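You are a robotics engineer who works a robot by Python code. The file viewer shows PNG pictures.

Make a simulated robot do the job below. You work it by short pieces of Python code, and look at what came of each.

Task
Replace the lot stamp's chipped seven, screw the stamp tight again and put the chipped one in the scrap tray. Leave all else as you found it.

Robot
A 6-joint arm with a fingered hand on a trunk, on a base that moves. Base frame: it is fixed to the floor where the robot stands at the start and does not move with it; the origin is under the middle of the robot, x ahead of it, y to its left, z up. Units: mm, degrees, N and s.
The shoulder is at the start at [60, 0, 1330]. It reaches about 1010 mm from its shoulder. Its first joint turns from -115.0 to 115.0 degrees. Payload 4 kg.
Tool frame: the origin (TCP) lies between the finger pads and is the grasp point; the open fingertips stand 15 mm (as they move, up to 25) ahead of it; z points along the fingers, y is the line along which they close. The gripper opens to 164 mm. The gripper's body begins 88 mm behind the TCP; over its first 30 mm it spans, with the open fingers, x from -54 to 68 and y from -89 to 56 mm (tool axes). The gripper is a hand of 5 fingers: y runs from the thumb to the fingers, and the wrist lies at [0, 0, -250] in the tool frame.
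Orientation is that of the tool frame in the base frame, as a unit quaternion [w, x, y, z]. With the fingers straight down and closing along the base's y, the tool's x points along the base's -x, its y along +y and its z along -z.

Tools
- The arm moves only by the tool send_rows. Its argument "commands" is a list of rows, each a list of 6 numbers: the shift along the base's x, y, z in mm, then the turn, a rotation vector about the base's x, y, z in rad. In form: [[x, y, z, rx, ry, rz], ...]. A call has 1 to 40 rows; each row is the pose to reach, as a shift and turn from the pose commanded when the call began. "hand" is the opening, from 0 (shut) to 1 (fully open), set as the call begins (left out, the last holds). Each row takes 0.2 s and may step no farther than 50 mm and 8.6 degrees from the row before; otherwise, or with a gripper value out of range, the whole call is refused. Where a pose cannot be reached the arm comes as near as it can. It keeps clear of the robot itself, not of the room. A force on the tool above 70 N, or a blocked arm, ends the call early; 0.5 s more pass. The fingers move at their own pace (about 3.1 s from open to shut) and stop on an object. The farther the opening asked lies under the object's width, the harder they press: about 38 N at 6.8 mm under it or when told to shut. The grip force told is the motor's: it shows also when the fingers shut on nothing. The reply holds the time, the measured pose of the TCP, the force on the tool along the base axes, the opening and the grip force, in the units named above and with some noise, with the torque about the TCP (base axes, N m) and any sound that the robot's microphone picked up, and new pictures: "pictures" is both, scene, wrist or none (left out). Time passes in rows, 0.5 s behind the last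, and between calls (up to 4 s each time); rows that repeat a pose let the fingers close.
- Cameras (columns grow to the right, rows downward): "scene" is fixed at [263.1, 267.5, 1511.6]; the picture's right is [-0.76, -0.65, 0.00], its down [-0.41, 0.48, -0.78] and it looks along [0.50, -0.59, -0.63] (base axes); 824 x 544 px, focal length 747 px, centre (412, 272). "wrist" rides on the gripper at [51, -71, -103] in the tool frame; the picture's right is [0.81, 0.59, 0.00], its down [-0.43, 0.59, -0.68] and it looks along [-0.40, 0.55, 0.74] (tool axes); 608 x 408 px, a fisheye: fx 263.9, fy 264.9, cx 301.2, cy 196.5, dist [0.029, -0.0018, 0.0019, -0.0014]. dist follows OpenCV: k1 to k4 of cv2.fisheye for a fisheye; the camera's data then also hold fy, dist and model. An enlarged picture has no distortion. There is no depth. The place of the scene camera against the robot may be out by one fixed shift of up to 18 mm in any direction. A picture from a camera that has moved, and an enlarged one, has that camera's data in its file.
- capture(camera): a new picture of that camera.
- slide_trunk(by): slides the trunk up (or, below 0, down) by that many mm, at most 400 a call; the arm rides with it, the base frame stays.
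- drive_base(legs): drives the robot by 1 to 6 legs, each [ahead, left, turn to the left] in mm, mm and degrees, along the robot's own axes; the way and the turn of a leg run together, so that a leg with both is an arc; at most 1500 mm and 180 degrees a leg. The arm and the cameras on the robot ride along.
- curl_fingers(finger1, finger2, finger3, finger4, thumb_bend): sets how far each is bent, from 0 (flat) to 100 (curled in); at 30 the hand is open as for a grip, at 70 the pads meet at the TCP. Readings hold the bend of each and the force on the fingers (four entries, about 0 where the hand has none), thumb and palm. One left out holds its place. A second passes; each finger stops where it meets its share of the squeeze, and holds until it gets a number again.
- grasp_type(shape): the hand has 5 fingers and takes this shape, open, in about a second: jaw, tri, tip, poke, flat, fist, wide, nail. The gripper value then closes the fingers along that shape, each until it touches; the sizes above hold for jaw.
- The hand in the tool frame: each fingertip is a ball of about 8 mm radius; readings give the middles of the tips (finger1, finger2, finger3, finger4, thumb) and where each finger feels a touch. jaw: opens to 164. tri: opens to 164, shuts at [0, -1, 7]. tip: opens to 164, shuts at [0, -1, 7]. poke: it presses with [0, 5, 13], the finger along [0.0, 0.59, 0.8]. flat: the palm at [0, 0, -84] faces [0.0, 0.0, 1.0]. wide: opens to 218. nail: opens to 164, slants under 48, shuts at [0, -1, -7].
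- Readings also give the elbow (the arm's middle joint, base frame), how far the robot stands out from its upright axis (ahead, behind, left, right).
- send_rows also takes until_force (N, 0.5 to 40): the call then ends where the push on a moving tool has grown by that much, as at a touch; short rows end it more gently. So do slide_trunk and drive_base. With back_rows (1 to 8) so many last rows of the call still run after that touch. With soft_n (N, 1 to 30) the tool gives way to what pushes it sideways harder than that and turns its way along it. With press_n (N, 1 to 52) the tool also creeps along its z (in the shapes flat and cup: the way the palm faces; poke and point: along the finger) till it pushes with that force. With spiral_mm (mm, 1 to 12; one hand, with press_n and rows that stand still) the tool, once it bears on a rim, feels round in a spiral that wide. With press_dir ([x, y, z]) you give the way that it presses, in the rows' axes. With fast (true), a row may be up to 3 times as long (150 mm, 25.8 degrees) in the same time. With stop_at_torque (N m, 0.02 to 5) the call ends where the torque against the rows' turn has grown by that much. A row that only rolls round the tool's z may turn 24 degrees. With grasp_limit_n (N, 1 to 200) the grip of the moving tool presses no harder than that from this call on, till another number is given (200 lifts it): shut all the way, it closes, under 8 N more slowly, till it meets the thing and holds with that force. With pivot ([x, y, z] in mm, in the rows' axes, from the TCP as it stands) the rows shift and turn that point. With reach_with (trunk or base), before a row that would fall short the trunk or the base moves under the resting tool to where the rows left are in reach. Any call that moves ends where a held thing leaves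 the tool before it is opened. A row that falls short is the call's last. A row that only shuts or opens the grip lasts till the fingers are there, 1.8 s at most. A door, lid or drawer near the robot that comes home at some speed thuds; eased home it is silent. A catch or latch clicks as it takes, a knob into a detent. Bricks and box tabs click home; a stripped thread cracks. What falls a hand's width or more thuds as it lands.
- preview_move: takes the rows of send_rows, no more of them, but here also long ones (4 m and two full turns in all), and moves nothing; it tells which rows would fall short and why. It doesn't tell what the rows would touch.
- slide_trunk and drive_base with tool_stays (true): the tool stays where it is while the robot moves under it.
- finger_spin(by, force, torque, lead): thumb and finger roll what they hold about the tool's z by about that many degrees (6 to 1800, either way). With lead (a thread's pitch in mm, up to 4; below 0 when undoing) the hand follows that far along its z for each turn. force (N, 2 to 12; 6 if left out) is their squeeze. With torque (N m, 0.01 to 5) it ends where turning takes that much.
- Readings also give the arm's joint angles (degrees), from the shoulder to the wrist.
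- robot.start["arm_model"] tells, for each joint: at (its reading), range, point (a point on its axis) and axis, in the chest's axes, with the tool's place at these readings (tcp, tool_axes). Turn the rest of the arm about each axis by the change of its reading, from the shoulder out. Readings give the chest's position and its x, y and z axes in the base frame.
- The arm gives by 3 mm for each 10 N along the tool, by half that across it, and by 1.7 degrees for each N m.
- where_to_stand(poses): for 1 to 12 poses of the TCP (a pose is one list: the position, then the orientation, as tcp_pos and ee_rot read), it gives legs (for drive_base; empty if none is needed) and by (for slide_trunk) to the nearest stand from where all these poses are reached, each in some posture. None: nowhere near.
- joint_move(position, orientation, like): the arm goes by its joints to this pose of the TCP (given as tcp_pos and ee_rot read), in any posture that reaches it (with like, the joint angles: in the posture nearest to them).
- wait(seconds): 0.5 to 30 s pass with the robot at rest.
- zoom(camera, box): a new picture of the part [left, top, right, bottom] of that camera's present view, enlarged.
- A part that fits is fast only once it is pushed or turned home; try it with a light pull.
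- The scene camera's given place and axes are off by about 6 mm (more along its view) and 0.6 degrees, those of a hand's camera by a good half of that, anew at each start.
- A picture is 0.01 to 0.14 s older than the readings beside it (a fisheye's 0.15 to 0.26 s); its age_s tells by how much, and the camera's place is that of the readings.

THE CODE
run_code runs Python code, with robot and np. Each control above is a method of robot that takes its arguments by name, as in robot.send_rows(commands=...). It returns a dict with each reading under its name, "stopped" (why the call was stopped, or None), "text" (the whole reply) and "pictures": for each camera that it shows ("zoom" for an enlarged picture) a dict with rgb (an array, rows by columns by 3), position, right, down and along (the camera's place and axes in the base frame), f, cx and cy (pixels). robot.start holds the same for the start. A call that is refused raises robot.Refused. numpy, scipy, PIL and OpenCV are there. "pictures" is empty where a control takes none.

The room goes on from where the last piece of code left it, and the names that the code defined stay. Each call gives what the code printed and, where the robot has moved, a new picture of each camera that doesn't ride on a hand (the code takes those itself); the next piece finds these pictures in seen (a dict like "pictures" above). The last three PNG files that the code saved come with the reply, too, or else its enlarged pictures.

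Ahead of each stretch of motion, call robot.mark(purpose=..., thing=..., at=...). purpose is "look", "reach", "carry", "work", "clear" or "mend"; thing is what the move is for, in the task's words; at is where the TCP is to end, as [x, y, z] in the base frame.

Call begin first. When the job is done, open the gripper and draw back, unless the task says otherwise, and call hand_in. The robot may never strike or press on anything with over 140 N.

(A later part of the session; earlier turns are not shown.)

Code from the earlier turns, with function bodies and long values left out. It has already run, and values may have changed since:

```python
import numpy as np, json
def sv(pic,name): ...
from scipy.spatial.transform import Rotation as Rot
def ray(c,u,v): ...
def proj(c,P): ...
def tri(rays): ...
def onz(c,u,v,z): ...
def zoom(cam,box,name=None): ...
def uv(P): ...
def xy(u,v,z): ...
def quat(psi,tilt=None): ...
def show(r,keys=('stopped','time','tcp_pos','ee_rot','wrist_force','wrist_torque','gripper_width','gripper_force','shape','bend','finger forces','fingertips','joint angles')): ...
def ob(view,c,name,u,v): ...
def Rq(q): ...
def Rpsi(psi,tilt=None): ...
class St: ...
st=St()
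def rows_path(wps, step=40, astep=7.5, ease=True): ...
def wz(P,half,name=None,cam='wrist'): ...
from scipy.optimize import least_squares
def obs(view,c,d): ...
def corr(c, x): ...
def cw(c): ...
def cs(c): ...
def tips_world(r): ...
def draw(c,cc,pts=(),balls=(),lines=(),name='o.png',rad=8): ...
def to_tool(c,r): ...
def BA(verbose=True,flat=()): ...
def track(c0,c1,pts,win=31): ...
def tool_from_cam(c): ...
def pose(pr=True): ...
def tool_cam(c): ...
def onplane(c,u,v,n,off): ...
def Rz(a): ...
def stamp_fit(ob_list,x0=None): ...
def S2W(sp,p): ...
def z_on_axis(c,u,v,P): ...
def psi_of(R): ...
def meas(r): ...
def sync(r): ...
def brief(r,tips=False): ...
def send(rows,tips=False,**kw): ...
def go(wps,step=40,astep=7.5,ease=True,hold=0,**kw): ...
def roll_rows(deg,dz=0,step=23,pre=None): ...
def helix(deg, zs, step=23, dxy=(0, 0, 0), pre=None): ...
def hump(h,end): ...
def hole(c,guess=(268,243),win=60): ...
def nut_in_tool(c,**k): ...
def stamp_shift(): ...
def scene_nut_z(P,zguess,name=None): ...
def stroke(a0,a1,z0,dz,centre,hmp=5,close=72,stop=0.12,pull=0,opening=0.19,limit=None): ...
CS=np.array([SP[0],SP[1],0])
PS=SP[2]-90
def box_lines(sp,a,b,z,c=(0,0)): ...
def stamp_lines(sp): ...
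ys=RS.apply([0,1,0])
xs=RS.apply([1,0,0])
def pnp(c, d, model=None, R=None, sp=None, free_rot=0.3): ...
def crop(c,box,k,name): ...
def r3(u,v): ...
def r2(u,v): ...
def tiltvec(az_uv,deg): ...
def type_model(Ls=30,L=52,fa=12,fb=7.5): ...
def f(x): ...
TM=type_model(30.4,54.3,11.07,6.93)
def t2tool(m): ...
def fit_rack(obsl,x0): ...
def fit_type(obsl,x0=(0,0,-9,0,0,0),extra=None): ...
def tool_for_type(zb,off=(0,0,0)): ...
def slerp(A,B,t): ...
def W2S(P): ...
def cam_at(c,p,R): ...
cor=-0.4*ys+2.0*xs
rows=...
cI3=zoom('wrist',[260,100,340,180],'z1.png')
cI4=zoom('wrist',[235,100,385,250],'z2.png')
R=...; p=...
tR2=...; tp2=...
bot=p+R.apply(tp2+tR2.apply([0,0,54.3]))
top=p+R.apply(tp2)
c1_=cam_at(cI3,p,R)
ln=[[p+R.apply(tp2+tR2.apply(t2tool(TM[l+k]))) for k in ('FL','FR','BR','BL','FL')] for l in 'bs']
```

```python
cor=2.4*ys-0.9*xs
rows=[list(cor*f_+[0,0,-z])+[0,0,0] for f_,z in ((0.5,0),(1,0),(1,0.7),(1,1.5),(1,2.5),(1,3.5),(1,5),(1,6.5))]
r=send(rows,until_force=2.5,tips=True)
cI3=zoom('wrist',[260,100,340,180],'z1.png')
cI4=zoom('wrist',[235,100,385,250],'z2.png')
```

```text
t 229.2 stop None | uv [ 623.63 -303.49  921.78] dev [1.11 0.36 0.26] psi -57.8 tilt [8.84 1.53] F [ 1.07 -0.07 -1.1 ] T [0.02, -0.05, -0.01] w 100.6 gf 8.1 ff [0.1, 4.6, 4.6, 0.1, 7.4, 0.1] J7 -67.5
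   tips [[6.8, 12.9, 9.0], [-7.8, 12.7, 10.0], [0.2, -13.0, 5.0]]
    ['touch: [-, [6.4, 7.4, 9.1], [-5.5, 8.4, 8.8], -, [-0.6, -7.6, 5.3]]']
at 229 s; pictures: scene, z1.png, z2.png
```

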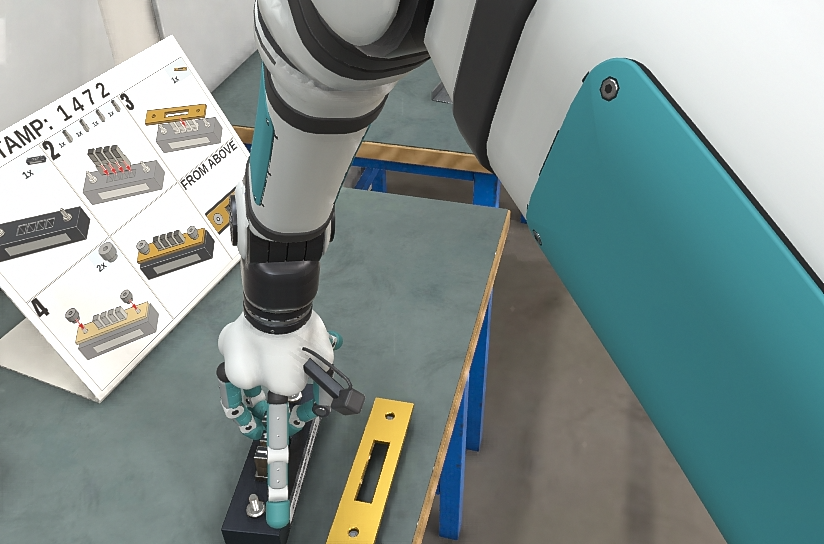

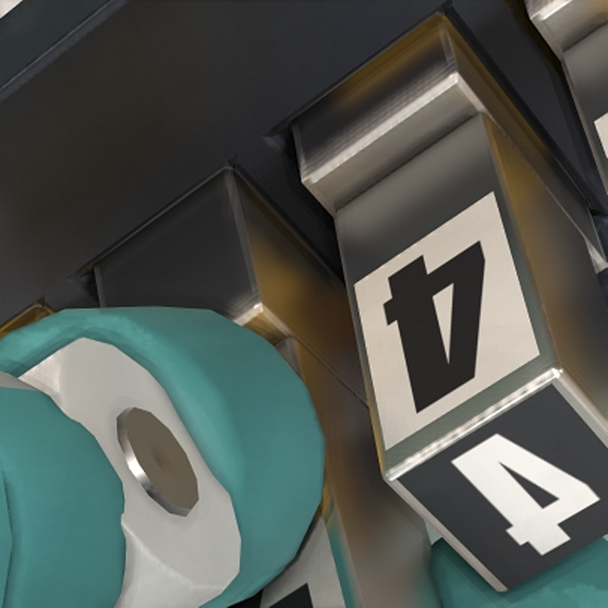

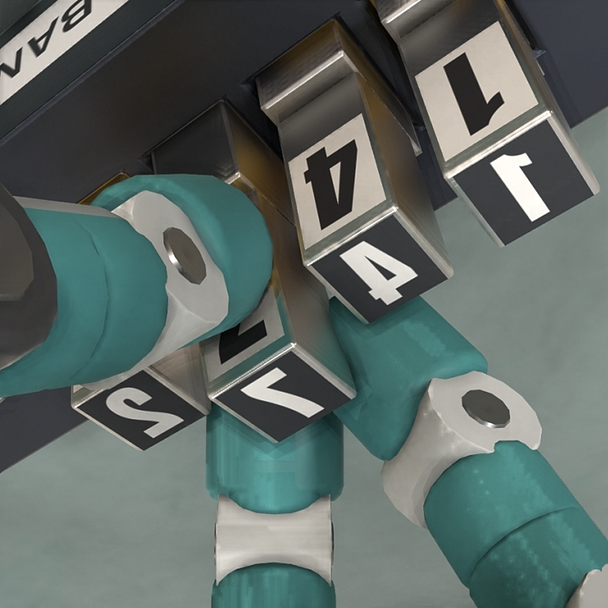

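```python
p,R=pnp(cI4,dict(t4FL=(394,205),t4FR=(303,263),t4BR=(368,324),t4BL=(455,273),t1FL=(549,113),t1FR=(443,178),t1BR=(502,246),t1BL=(600,190),t4sFR=(262,108),t4sFL=(342,52),t2FR=(71,405),t2BR=(144,451),t2BL=(210,410)))
tp2,tR2=fit_type([(cI4,dict(tFL=(294,345),tFR=(207,395),tBR=(277,443),tBL=(356,395),sFL=(237,174))),(cI3,dict(sFL=(259,306)))])
bot=p+R.apply(tp2+tR2.apply([0,0,54.3])); top=p+R.apply(tp2)
print('bottom in stamp',W2S(bot),'top',W2S(top),'yaw',psi_of(R*tR2)-PS)
```

```text
pnp uv [ 623.57 -302.95  922.38] vs meas [-0.06  0.54  0.6 ] rot [-0.14  0.19  0.07] rms 1.63
type top in tool [ 1.14  2.32 -7.28 11.67 -3.53 -1.31] sd [0.34 0.47 0.67 0.6  0.53 0.72] rms 1.12 bottom [-2.31 -8.62 45.8 ]
[-1.4 -1.6  2.4  1.5 -0.9  0.1 -0.5  0.8  0.7 -0.7 -0.2 -0. ]
bottom in stamp [  0.02 -11.33 875.79] top [  2.8   -8.4  929.94] yaw -0.035096598625834474
at 229 s; pictures: none, as the robot has not moved
```

```python
cor=-1.8*ys-0.5*xs
rows=[list(cor*f_+[0,0,-z])+[0,0,0] for f_,z in ((0.6,1),(1,2.5),(1,4.5),(1,6),(1,7.5),(1,8.5),(1,9.5),(1,10.5),(1,11.5))]
r=send(rows,until_force=3,tips=True)
cI4=zoom('wrist',[235,120,385,270],'z2.png')
```

```text
t 231.6 stop stopped in row 9: the force on the tool changed by as much as was asked; the commanded pose now lies on the row's line, as far along as the tool got | uv [ 620.54 -303.37  913.86] dev [0. 0. 0.] psi -57.9 tilt [8.87 1.61] F [ 1.12  0.02 -0.5 ] T [0.03, -0.05, 0.0] w 100.7 gf 8.6 ff [0.0, 4.8, 4.7, 0.0, 7.4, 0.0] J7 -68.1
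   tips [[6.8, 12.9, 9.0], [-7.8, 12.7, 10.0], [0.2, -13.0, 5.0]]
    ['touch: [-, [5.9, 8.1, 10.3], [-6.0, 7.6, 8.8], -, [0.0, -6.7, 6.4]]', "stopped in row 9: the force on the tool changed by as much as was asked; the commanded pose now lies on the row's line, as far along as the tool got"]
at 232 s; pictures: scene, z2.png
```

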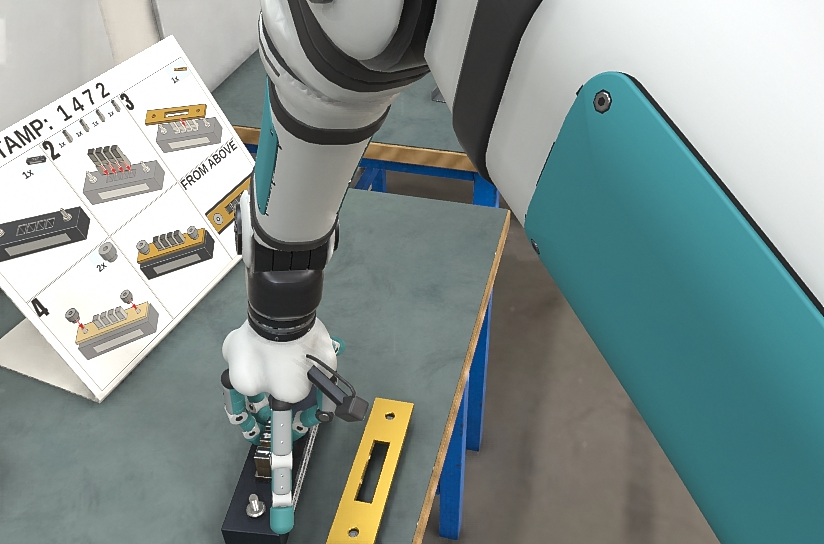

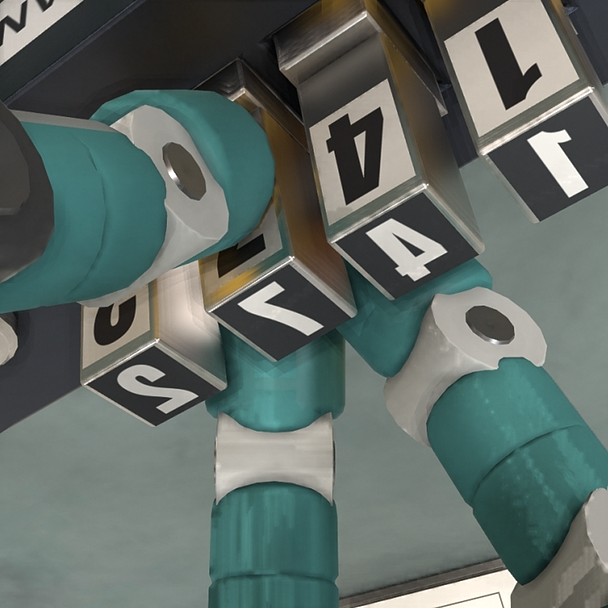

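```python
robot.mark(purpose='clear',thing='new seven',at=[float(a) for a in st.p+[0,0,35]])
r=send([[0]*6]+[list(ys*a+[0,0,z])+[0,0,0] for a,z in ((1.5,5),(2,16),(2,32))],hand=0.21,grasp_limit_n=20,tips=True)
cI5=zoom('wrist',[235,80,385,230],'z2.png')
sP=zoom('scene',[300,380,450,544],'z3.png')
sI=zoom('scene',[230,385,330,485],'z1.png')
```

```text
t 233.9 stop None | uv [ 622.43 -304.9   946.28] dev [-0.1  -1.8   0.42] psi -58.0 tilt [8.86 1.53] F [ 0.14 -0.18  0.  ] T [0.03, -0.03, 0.01] w 33.7 gf 0.1 ff [0.0, 0.0, 0.0, 0.0, 0.0, 0.1] J7 -66.8
   tips [[14.8, 21.1, 7.3], [-15.1, 19.8, 7.0], [0.2, -24.3, 7.0]]
at 234 s; pictures: scene, z2.png, z3.png, z1.png
```

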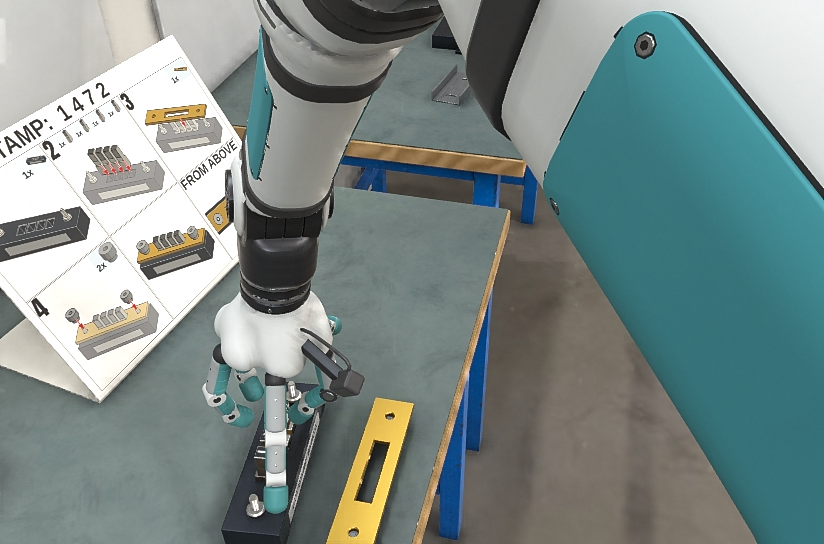

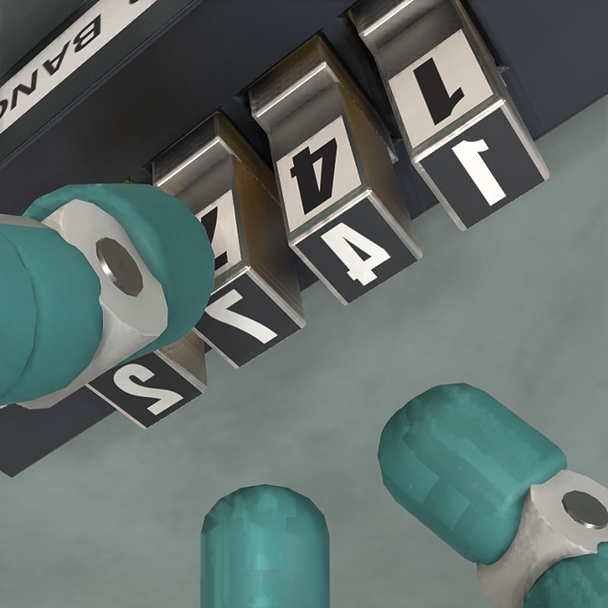

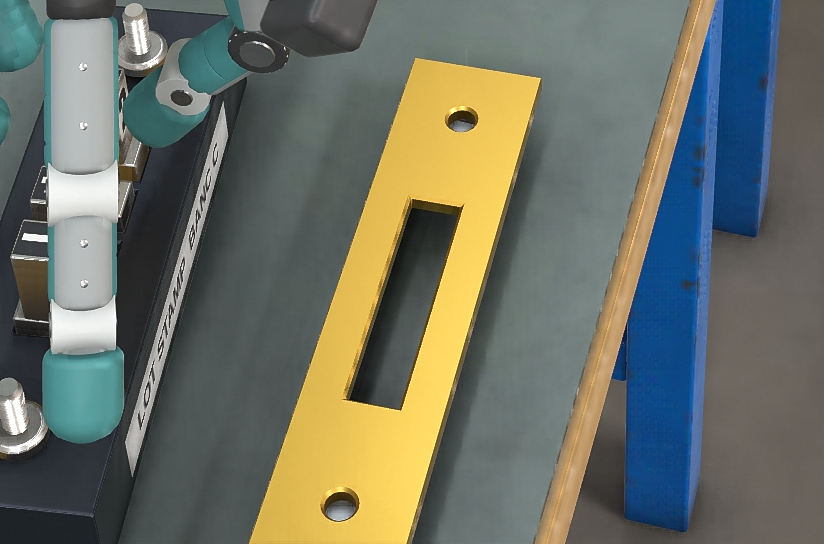

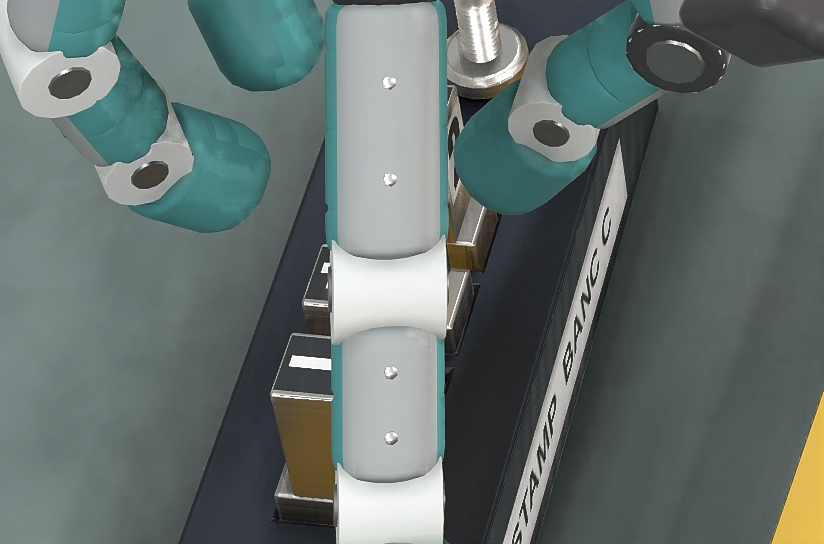

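```python
cP=cs(sP); hA=onz(cP,461,119,877.9); hB=onz(cP,340,503,877.9)
print(uv(hA),uv(hB),np.linalg.norm(hA-hB),[uv(onz(cP,*q,877.9)) for q in ((415,59),(541,77))])
PCn=(hA+hB)/2; dv=hB-hA; PSk=np.degrees(np.arctan2(dv[1],dv[0]))-180; print(uv(PCn),PSk)
Rk=Rpsi(PSk); yk=Rk.apply([0,1,0])
GP=np.array([PCn[0],PCn[1],0])-3.0*yk
robot.mark(purpose='reach',thing='clamp plate',at=[float(a) for a in GP+[0,0,880]])
r=go([(xy(590,-303,953),slerp(st.R,Rk,0.35)),(xy(535,-301.5,945),slerp(st.R,Rk,0.9)),(GP+xy(2,0,920),Rk),(GP+[0,0,880],Rk)],step=22,hold=1,hand=0.43,tips=True)
cQ0=zoom('wrist',[150,20,480,300],'z1.png')
s=zoom('scene',[250,350,460,544],'z3.png')
```

```text
[ 522.15 -372.54  877.9 ] [ 517.41 -229.1   877.9 ] 143.51456770519366 [array([ 544.21, -393.83,  877.9 ]), array([ 501.15, -396.32,  877.9 ])]
[ 519.78 -300.82  877.9 ] -62.40541987233736
t 236.0 stop None | uv [ 518.47 -301.79  878.71] dev [ 1.69 -0.87 -1.29] psi -62.3 tilt [ 0.05 -0.02] F [ 0.5 -0.8 -1. ] T [-0.01, -0.01, 0.0] w 69.1 gf 0.1 ff [0.1, 0.0, 0.0, 0.0, 0.0, 0.0] J7 -56.1
   tips [[25.1, 35.5, 6.9], [-24.5, 35.9, 7.5], [0.0, -43.4, 6.6]]
at 236 s; pictures: scene, z1.png, z3.png
```

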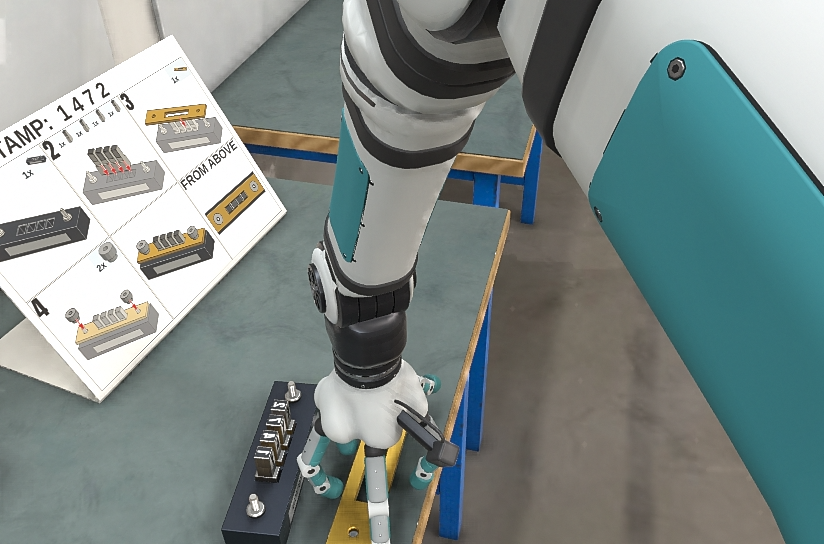

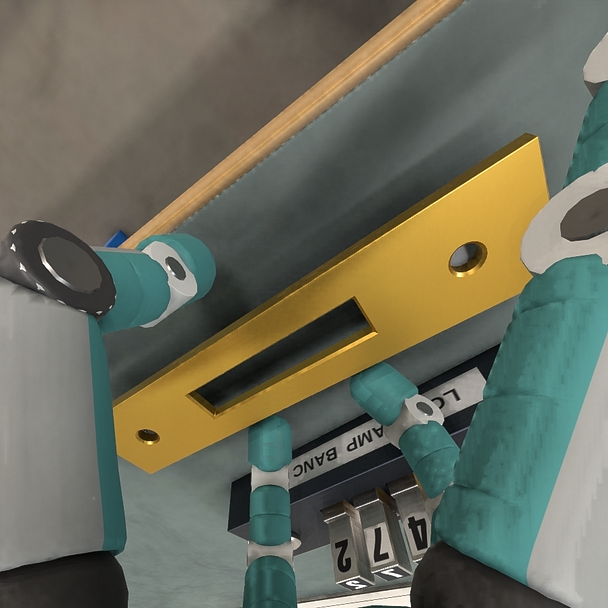

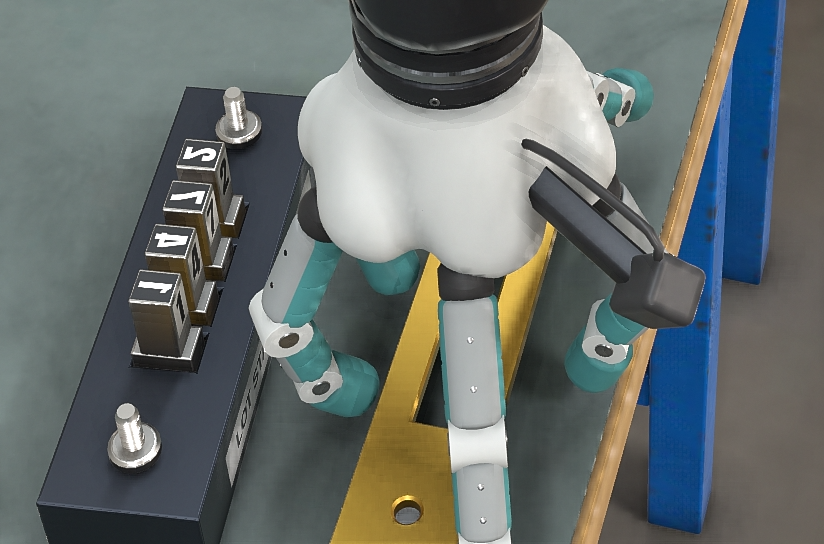

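```python
PM=dict(FL=(-21.65,94.7,0),FR=(-21.65,-94.7,0),BL=(21.65,94.7,0),BR=(21.65,-94.7,0),sFL=(-8.9,38.8,0),sFR=(-8.9,-38.8,0),sBL=(8.9,38.8,0),sBR=(8.9,-38.8,0),hL=(0,71.9,0),hR=(0,-71.9,0))
def fit_plate(obsl,x0=(0,3,3,0,0,0),tilt_sd=20):
    def f(x):
        Rr=Rot.from_rotvec(np.radians(x[3:6])); res=[]
        for c,d in obsl:
            for k,q in d.items(): res+=list(proj(tool_cam(c),x[:3]+Rr.apply(t2tool(np.array(PM[k]))))-q)
        return np.concatenate([res,x[3:5]/tilt_sd])
    s=least_squares(f,list(x0)); cov=np.linalg.inv(s.jac.T@s.jac)*max(1.0,(s.fun**2).mean())
    print('plate top in tool',s.x,'sd',np.sqrt(np.diag(cov)),'rms %.2f'%np.sqrt((s.fun**2).mean())); print(np.round(s.fun,1)); return s.x[:3],Rot.from_rotvec(np.radians(s.x[3:6]))
pp,pR=fit_plate([(cQ0,dict(FL=(537,137),BR=(153,473),sFL=(357,296),sFR=(186,393),sBR=(215,415),sBL=(378,333),hL=(468,258),hR=(148,436)))],tilt_sd=0.3)
```

```text
plate top in tool [ 1.68  1.59  3.04 -0.    0.14  0.18] sd [0.15 0.19 0.26 0.29 0.21 0.17] rms 1.02
[ 0.6  0.2 -1.6 -0.3 -0.9 -1.2  0.6  0.9  0.3  2.3  0.6 -1.6 -0.8  0.8
  1.1 -1.  -0.   0.5]
at 236 s; pictures: none, as the robot has not moved
```

```python
r=robot.curl_fingers(finger2=60,finger3=60,thumb_bend=62.5); brief(r,True); print(r['bend'])
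robot.mark(purpose='carry',thing='clamp plate, onto the stamp',at=[float(a) for a in CS+[0,0,903]])
if r['gripper_force']>7:
    r=send([[0,0,z,0,0,0] for z in (2,6,12,20)],tips=True)
cQ1=zoom('wrist',[150,20,480,300],'z1.png')
s=zoom('scene',[250,350,460,544],'z3.png')
```

```text
t 237.3 stop None | uv [ 516.48 -300.93  879.58] dev [-0.3  -0.01 -0.42] psi -62.3 tilt [ 0.08 -0.02] F [ 0.65 -0.27  0.  ] T [-0.01, 0.04, -0.07] w 99.9 gf 12.3 ff [0.0, 7.3, 3.9, 0.0, 12.1, 0.0] J7 -56.0
   tips [[18.9, 28.3, 7.9], [-19.2, 28.7, 7.9], [-1.0, -27.6, 8.2]]
    ['touch: [-, [19.0, 22.7, 8.3], [-19.0, 22.4, 7.8], -, [0.2, -21.2, 8.3]]']
[0.0, 57.0, 57.0, 0.0, 62.0]
t 238.6 stop None | uv [ 518.34 -301.83  899.28] dev [ 1.56 -0.91 -0.72] psi -62.3 tilt [ 0.05 -0.08] F [-0.7  -0.99 -3.3 ] T [0.01, -0.02, -0.01] w 100.0 gf 7.2 ff [0.1, 4.8, 2.0, 0.0, 6.9, 0.0] J7 -56.0
   tips [[18.2, 26.4, 8.0], [-18.1, 26.9, 8.3], [-0.1, -27.8, 9.3]]
    ['touch: [-, [18.4, 21.2, 8.0], [-18.2, 20.7, 7.6], -, [0.5, -23.6, 9.0]]']
at 239 s; pictures: scene, z1.png, z3.png
```

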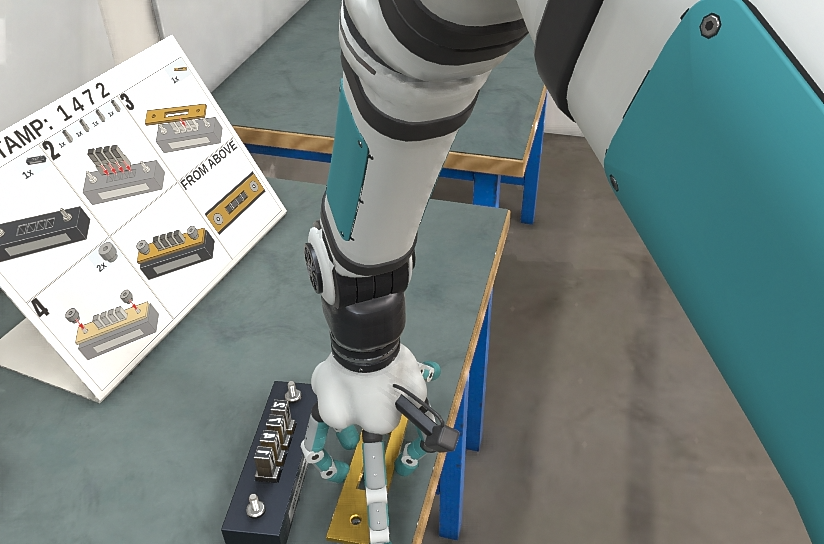

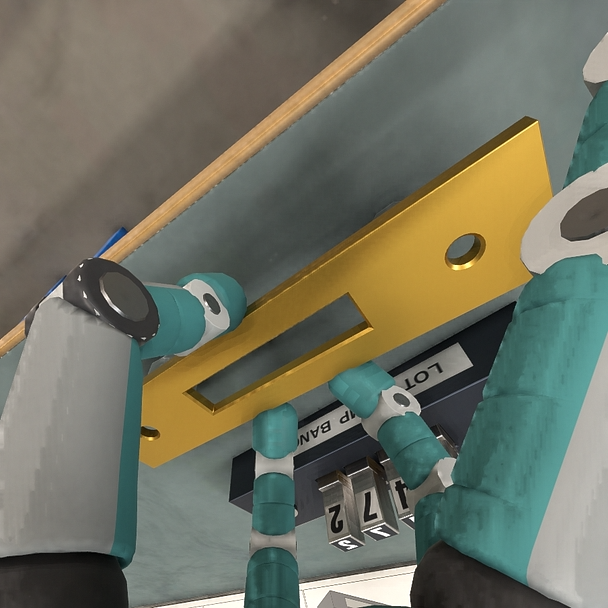

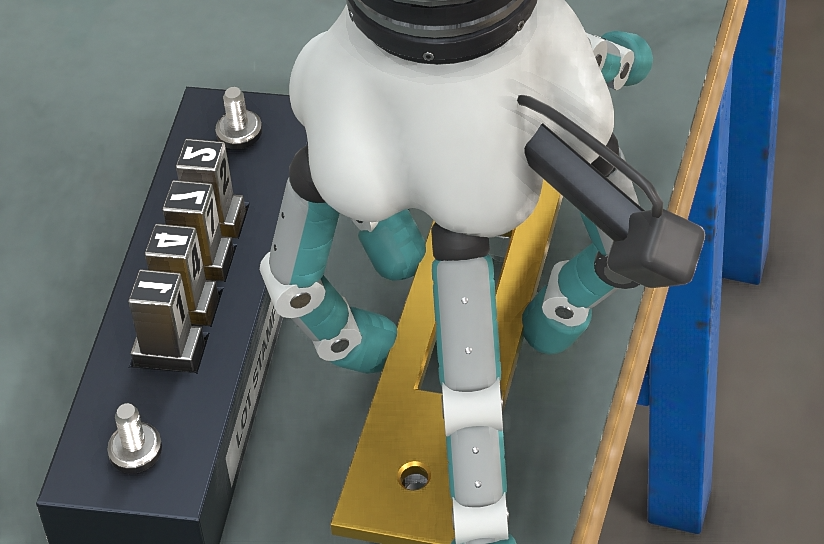

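```python
r=robot.curl_fingers(finger2=60,finger3=60,thumb_bend=63.5); brief(r,True); print(r['bend'])
cQ1=zoom('wrist',[150,20,480,300],'z1.png')
cQ2=zoom('wrist',[340,30,470,160],'z2.png')
cQ3=zoom('wrist',[195,130,355,290],'z3.png')
```

```text
t 239.5 stop None | uv [ 518.03 -302.15  899.24] dev [ 1.25 -1.23 -0.76] psi -62.3 tilt [ 0.07 -0.15] F [-0.47  0.   -3.19] T [-0.05, -0.01, 0.03] w 100.0 gf 16.5 ff [0.1, 8.9, 8.9, 0.1, 16.0, 0.1] J7 -56.0
   tips [[19.0, 30.0, 8.7], [-15.7, 27.0, 8.3], [0.4, -23.5, 6.6]]
    ['touch: [-, [19.4, 25.1, 8.1], [-18.0, 24.0, 15.7], -, [0.2, -19.6, 8.0]]']
[0.0, 56.0, 58.0, 0.0, 63.0]
at 240 s; pictures: scene, z1.png, z2.png, z3.png
```

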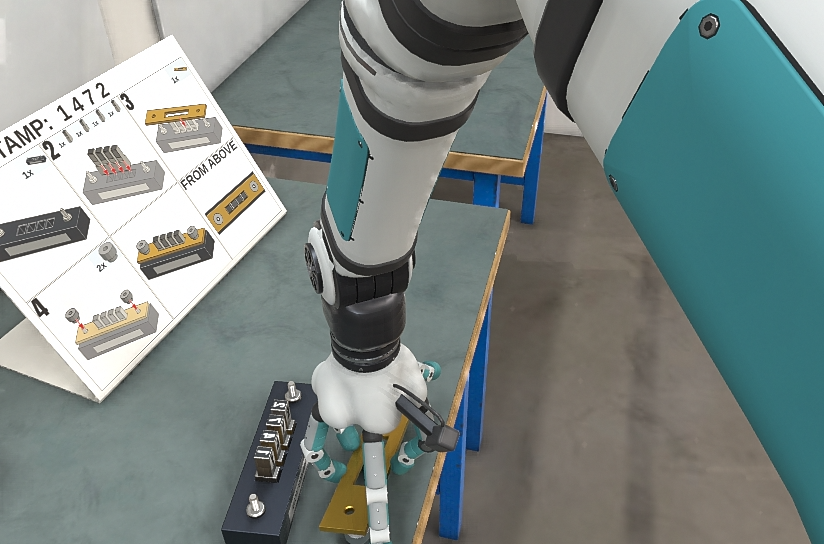

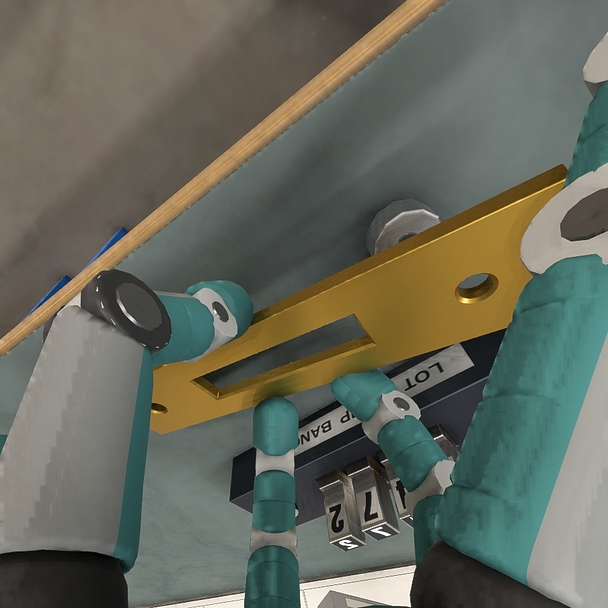

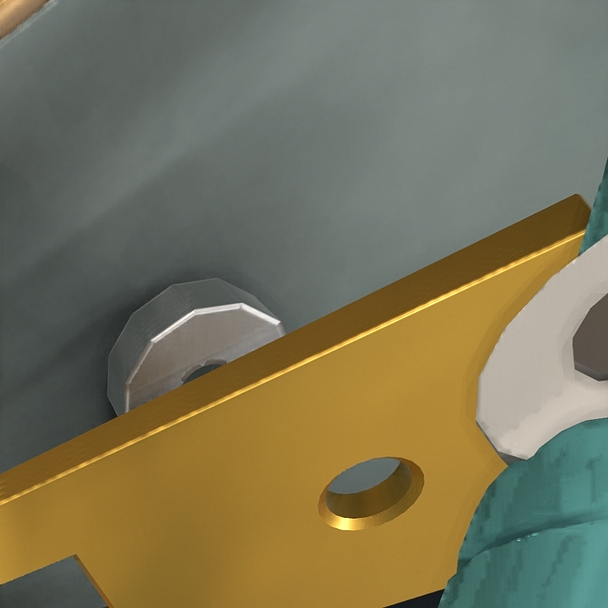

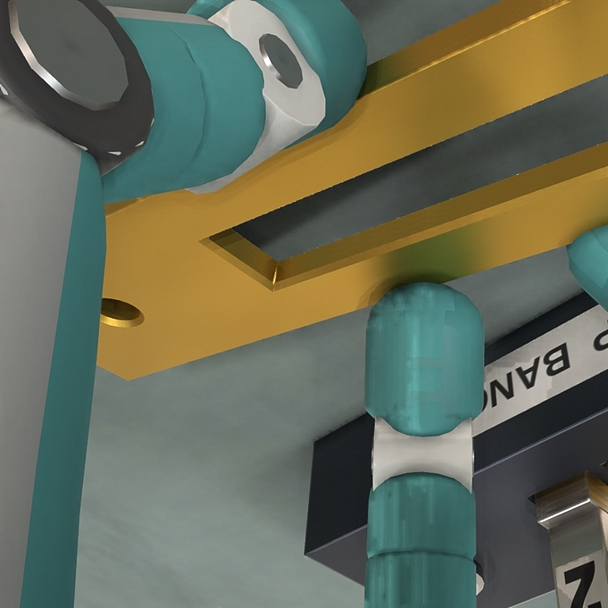

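```python
pp,pR=fit_plate([(cQ1,dict(BR=(161,435),sFL=(354,315),sFR=(190,380),sBR=(216,398),sBL=(376,345),hL=(476,288),hR=(158,408))),(cQ2,dict(hL=(371,493),sFL=(76,554))),(cQ3,dict(BR=(131,380),sFR=(200,240),sBR=(275,291)))],x0=(0,3,8,10,10,0))
def plate_pts(p,R,pp,pR,keys=('FL','FR','BL','BR','hL','hR'),dz=5.8):
    return {k:uv(p+R.apply(pp+pR.apply(t2tool(np.array(PM[k]))+[0,0,dz]))) for k in keys}
for k,v in plate_pts(st.mp,st.mR,pp,pR).items(): print(k,v)
s=zoom('scene',[290,370,450,544],'z3.png')
```

```text
plate top in tool [ 0.15  2.1   4.85  7.47 12.6  -0.22] sd [0.07 0.16 0.21 0.54 0.16 0.12] rms 0.89
[ 1.9 -0.7  0.2 -1.9 -0.7  0.7  1.5  1.8  0.9 -0.2  0.4  0.3 -0.2 -0.1
 -0.5  0.8  0.4 -0.5  0.2  0.1  0.1  0.5 -1.7 -0.7  0.4  0.6]
FL [ 495.64 -209.39  911.9 ]
FR [ 500.16 -394.31  871.17]
BL [ 538.53 -207.13  906.39]
BR [ 543.05 -392.04  865.65]
hL [ 517.63 -230.52  904.24]
hR [ 521.06 -370.91  873.32]
at 240 s; pictures: z3.png
```

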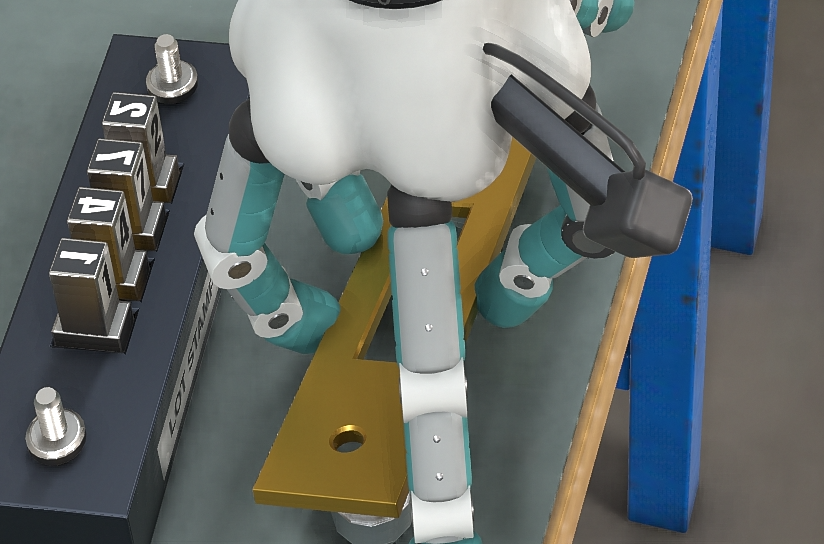

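```python
robot.mark(purpose='mend',thing='clamp plate, back onto the nuts',at=[float(a) for a in GP+[0,0,883]])
piv=xy(524,-372,872); xk=Rk.apply([1,0,0])
rv=np.radians(-11)*yk+np.radians(-3)*xk
rows=[]
for t in np.linspace(0,1,7)[1:]:
    Rr=Rot.from_rotvec(rv*t); rows.append(list(piv+Rr.apply(st.mp-piv)-st.mp)+list(rv*t))
b_=np.array(rows[-1]); rows+=[list(b_+[0,0,-z,0,0,0]) for z in (1,2,3,4,5,6)]
print(uv(b_[:3]),robot.preview_move(commands=rows)['text'])
r=send(rows,until_force=5,tips=True)
cQ1=zoom('wrist',[150,20,480,300],'z1.png')
s=zoom('scene',[290,370,450,544],'z3.png')
```

```text
[ -1.19   3.85 -14.08] every row is in reach
fingertips at the last pose, as now bent (base frame): [[509.0, 38.0, 867.0], [613.0, -15.0, 869.0], [626.0, -47.0, 876.0], [611.0, -157.0, 909.0], [574.0, -57.0, 871.0]]
t 242.3 stop stopped in row 11: the force on the tool changed by as much as was asked; the commanded pose now lies on the row's line, as far along as the tool got | uv [ 517.26 -298.01  885.45] dev [0. 0. 0.] psi -62.0 tilt [  3.22 -10.95] F [-0.37  0.84 -2.  ] T [-0.04, -0.06, 0.03] w 100.0 gf 17.8 ff [0.0, 8.6, 10.2, 0.1, 16.3, 0.2] J7 -34.6
   tips [[19.7, 29.5, 9.2], [-15.7, 27.0, 8.3], [0.4, -23.5, 6.6]]
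    ['touch: [-, [19.9, 24.8, 9.3], [-17.6, 24.0, 16.2], -, [0.4, -19.1, 8.6]]', "stopped in row 11: the force on the tool changed by as much as was asked; the commanded pose now lies on the row's line, as far along as the tool got"]
at 242 s; pictures: scene, z1.png, z3.png
```

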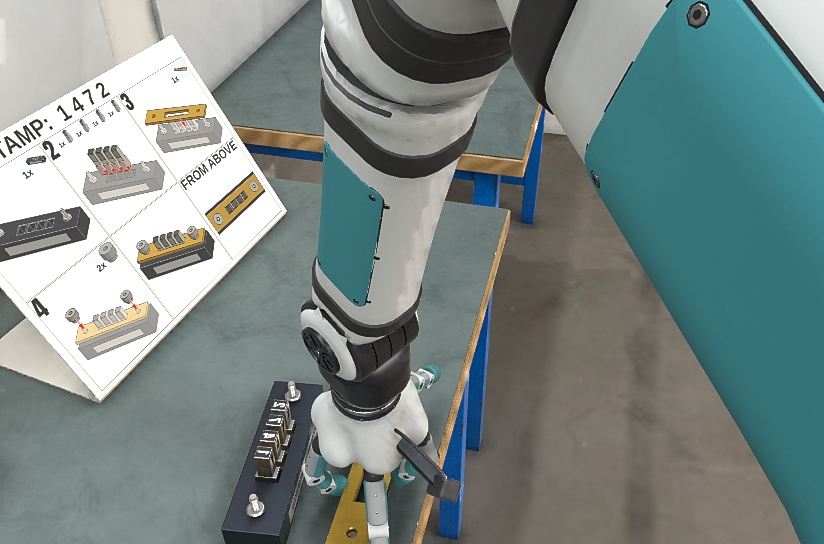

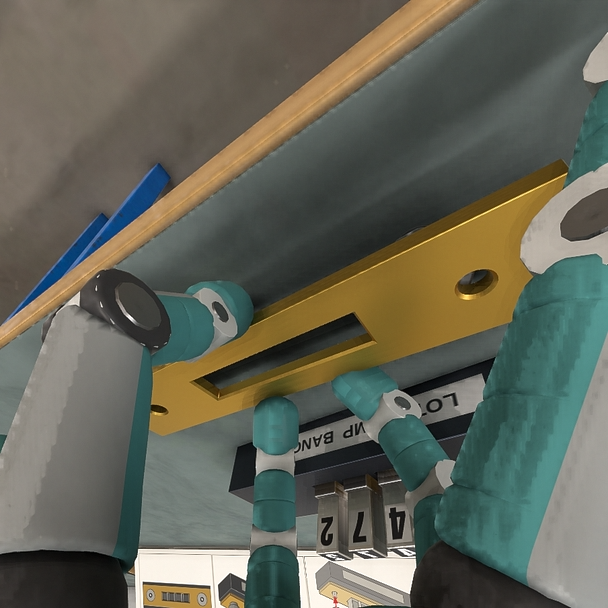

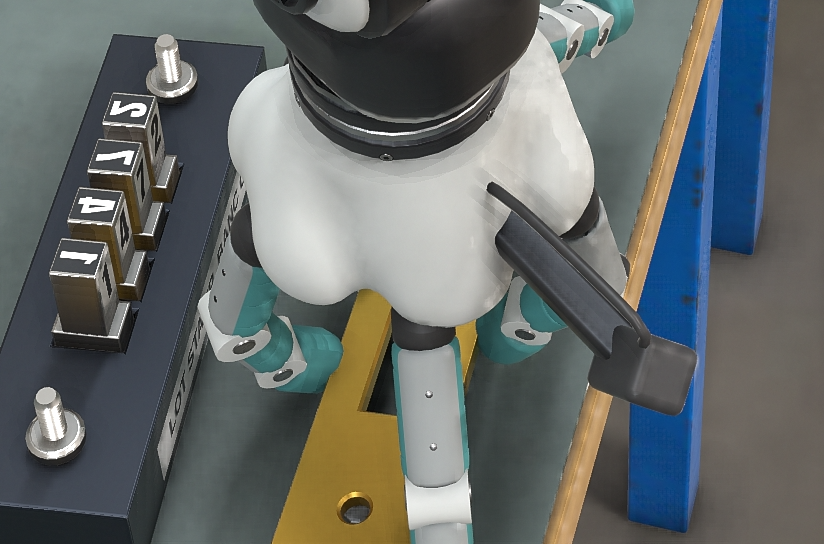

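```python
r=send([[0,0,-1.5,0,0,0],[0,0,-2,0,0,0]],hand=0.45,grasp_limit_n=24,tips=True)
r=go([(GP+xy(0,1.5,878.5),Rk)],step=10,astep=4,hold=1,tips=True)
cQ0=zoom('wrist',[150,20,480,300],'z1.png')
s=zoom('scene',[290,370,450,544],'z3.png')
```

```text
t 243.1 stop None | uv [ 516.21 -297.42  883.26] dev [-1.05  0.59 -0.18] psi -62.0 tilt [  3.43 -10.94] F [-0.05  0.13  2.7 ] T [-0.02, -0.12, 0.01] w 39.9 gf 0.0 ff [0.0, 0.3, 2.4, 0.0, 0.2, 0.1] J7 -34.3
   tips [[19.8, 32.8, 8.6], [-17.7, 29.0, 7.7], [-0.8, -26.7, 6.6]]
    ['touch: [-, -, [-15.6, 24.3, 12.8], -, -]']
t 244.6 stop None | uv [ 516.4  -299.74  877.03] dev [-0.38 -0.32 -1.47] psi -62.7 tilt [ 0.05 -0.06] F [-0.22 -0.   -0.3 ] T [0.0, 0.01, 0.01] w 72.6 gf 0.1 ff [0.0, 0.0, 0.1, 0.1, 0.1, 0.1] J7 -55.5
   tips [[27.2, 37.1, 7.3], [-26.8, 36.1, 7.2], [0.0, -45.5, 6.9]]
at 245 s; pictures: scene, z1.png, z3.png
```

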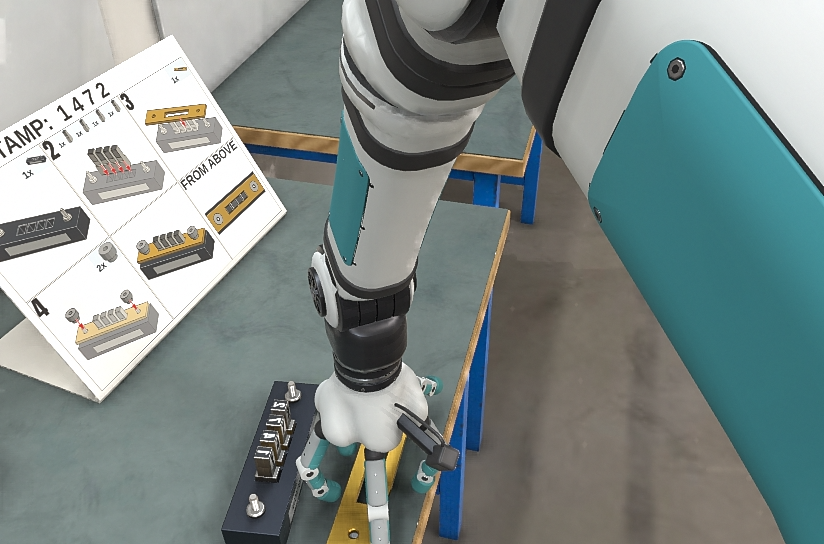

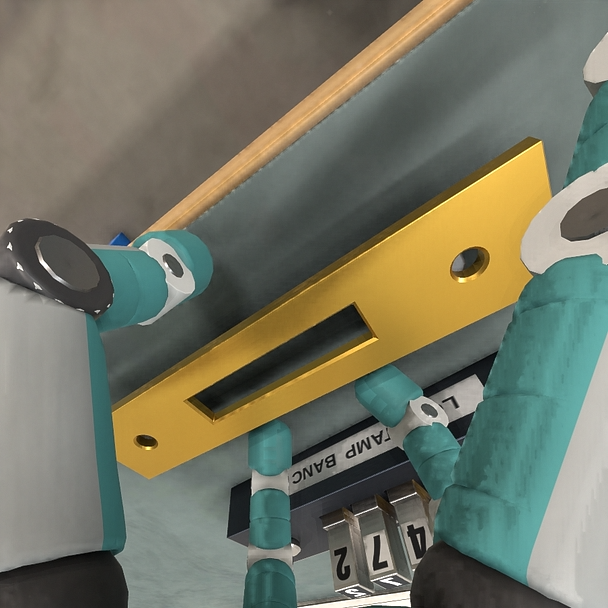

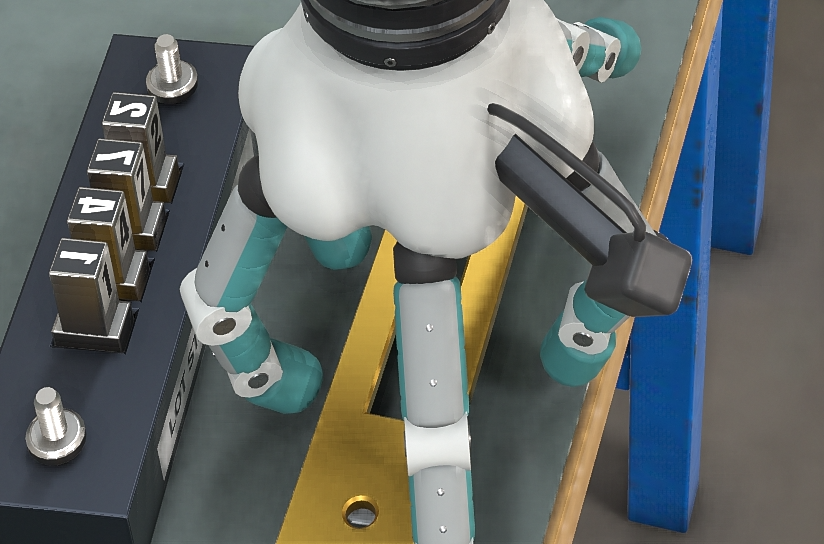

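```python
pp,pR=fit_plate([(cQ0,dict(FL=(543,140),BR=(150,480),sFL=(356,302),sFR=(184,400),sBR=(214,421),sBL=(378,338),hL=(469,264),hR=(146,442)))],tilt_sd=0.3)
```

```text
plate top in tool [ 1.03  1.5  -0.42  0.07  0.17  0.03] sd [0.14 0.18 0.24 0.29 0.2  0.16] rms 0.90
[-0.7  0.3 -0.6 -1.2 -0.1 -1.3  0.1  0.5 -0.6  2.7  1.  -0.5  0.5  0.1
  0.5 -0.6  0.2  0.6]
at 245 s; pictures: none, as the robot has not moved
```

```python
r=send([list(0.8*xk-0.8*yk+[0,0,2.0])+[0,0,0]],hand=0.39,tips=True)
r=robot.curl_fingers(finger2=61,finger3=61,thumb_bend=63.5); brief(r,True); print(r['bend'])
cQ1=zoom('wrist',[150,20,480,300],'z1.png')
robot.mark(purpose='carry',thing='clamp plate, onto the stamp',at=[float(a) for a in CS+[0,0,903]])
if r['gripper_force']>10:
    r=send([[0,0,z,0,0,0] for z in (2,5,9,14)],tips=True)
cQ2=zoom('wrist',[150,20,480,300],'z2.png')
s=zoom('scene',[290,370,450,544],'z3.png')
```

```text
t 245.2 stop None | uv [ 515.43 -299.36  880.19] dev [-0.53 -0.71 -0.31] psi -62.7 tilt [ 0.05 -0.12] F [ 0.4   0.14 -0.2 ] T [0.01, -0.05, 0.03] w 66.3 gf 12.5 ff [0.1, 0.1, 0.0, 0.0, 0.1, 0.1] J7 -55.6
   tips [[23.6, 33.9, 6.1], [-23.9, 34.2, 6.0], [-0.7, -38.7, 5.8]]
t 246.1 stop None | uv [ 514.48 -298.88  881.8 ] dev [-1.47 -0.23  1.3 ] psi -62.8 tilt [ 0.18 -0.16] F [0.6  0.03 1.57] T [0.02, -0.06, -0.04] w 93.9 gf 12.6 ff [0.0, 6.2, 5.6, 0.1, 13.1, 0.0] J7 -55.7
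   tips [[20.0, 29.3, 10.2], [-19.2, 29.9, 10.0], [0.2, -25.0, 9.1]]
    ['touch: [-, [19.5, 23.7, 9.6], [-20.1, 24.2, 10.3], -, [0.4, -20.9, 8.4]]']
[11.0, 56.0, 56.0, 7.0, 64.0]
t 247.4 stop None | uv [ 514.04 -299.3   893.84] dev [-1.92 -0.65 -0.66] psi -62.7 tilt [ 0.06 -0.18] F [ 0.22  0.45 -2.3 ] T [-0.01, 0.03, -0.01] w 93.6 gf 6.8 ff [0.0, 3.3, 3.1, 0.1, 6.5, 0.0] J7 -55.6
   tips [[20.5, 28.4, 11.7], [-19.2, 28.5, 9.8], [0.3, -28.4, 8.6]]
    ['touch: [-, [20.0, 21.9, 10.2], [-19.2, 21.6, 9.8], -, [0.0, -22.1, 8.4]]']
at 247 s; pictures: scene, z1.png, z2.png, z3.png
```

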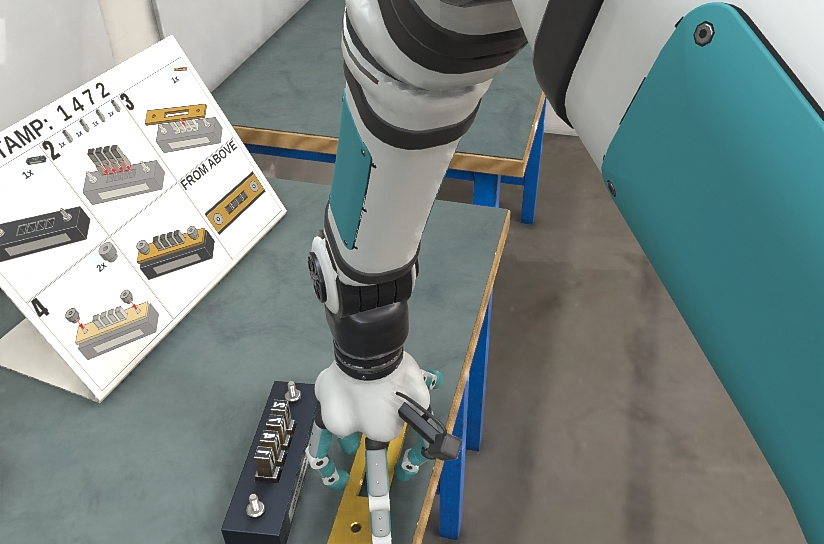

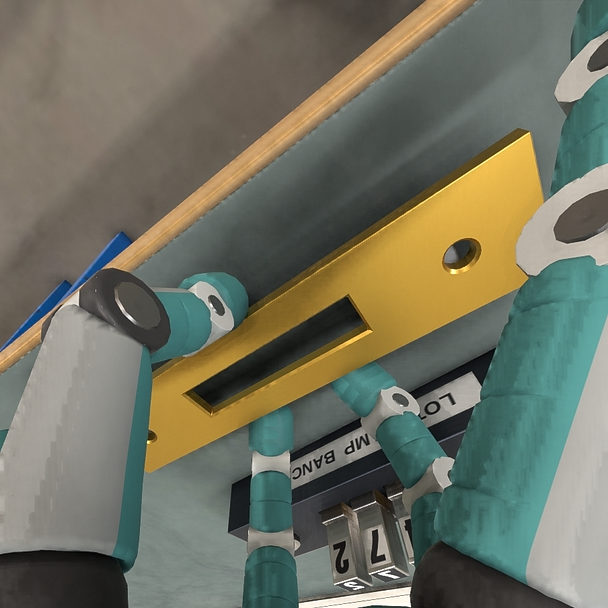

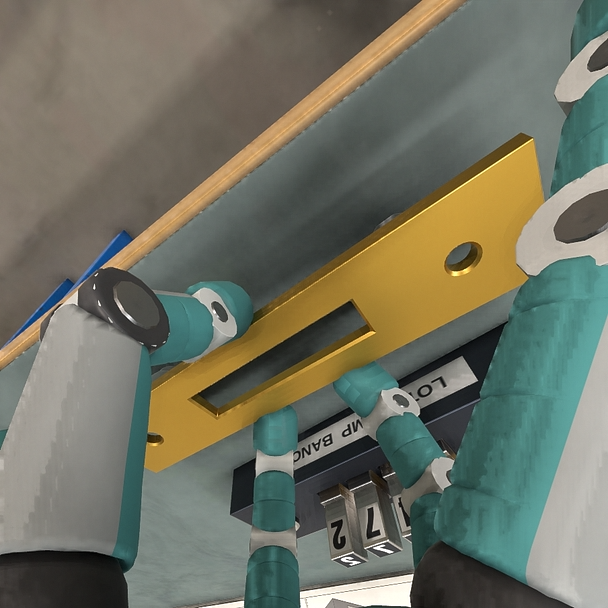

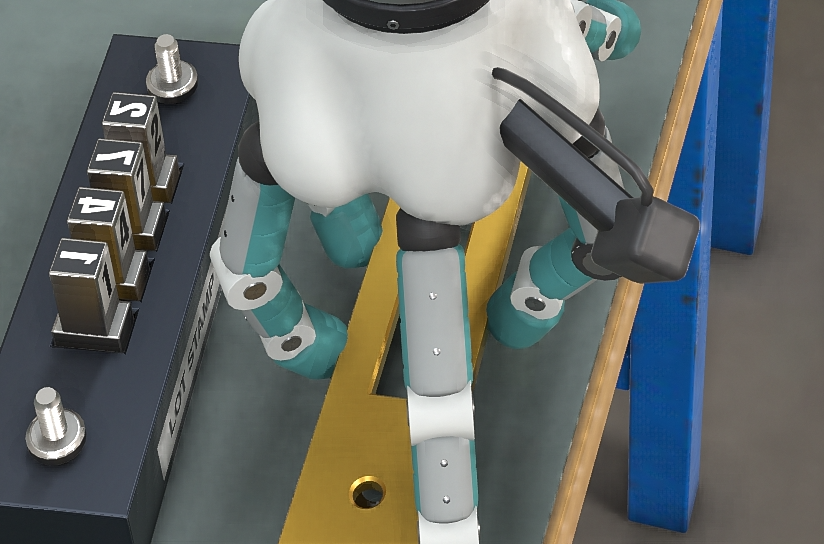

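```python
r=robot.wait(seconds=0.5); brief(r,True); print(r['bend'])
cQ1=zoom('wrist',[150,20,480,300],'z1.png')
cQ2=zoom('wrist',[340,30,470,160],'z2.png')
cQ3=zoom('wrist',[195,130,355,290],'z3.png')
```

```text
t 247.9 stop None | uv [ 514.36 -299.33  893.74] dev [-1.6  -0.68 -0.76] psi -62.7 tilt [ 0.06 -0.18] F [ 0.23 -0.5  -3.39] T [0.03, -0.01, -0.03] w 94.0 gf 13.0 ff [0.1, 6.8, 6.5, 0.0, 12.8, 0.1] J7 -55.6
   tips [[20.1, 30.7, 10.5], [-19.1, 31.3, 11.0], [-0.3, -24.1, 7.2]]
    ['touch: [-, [19.9, 24.8, 10.5], [-19.2, 25.5, 10.6], -, [0.1, -19.3, 8.0]]']
[11.0, 55.0, 55.0, 7.0, 63.0]
at 248 s; pictures: scene, z1.png, z2.png, z3.png
```

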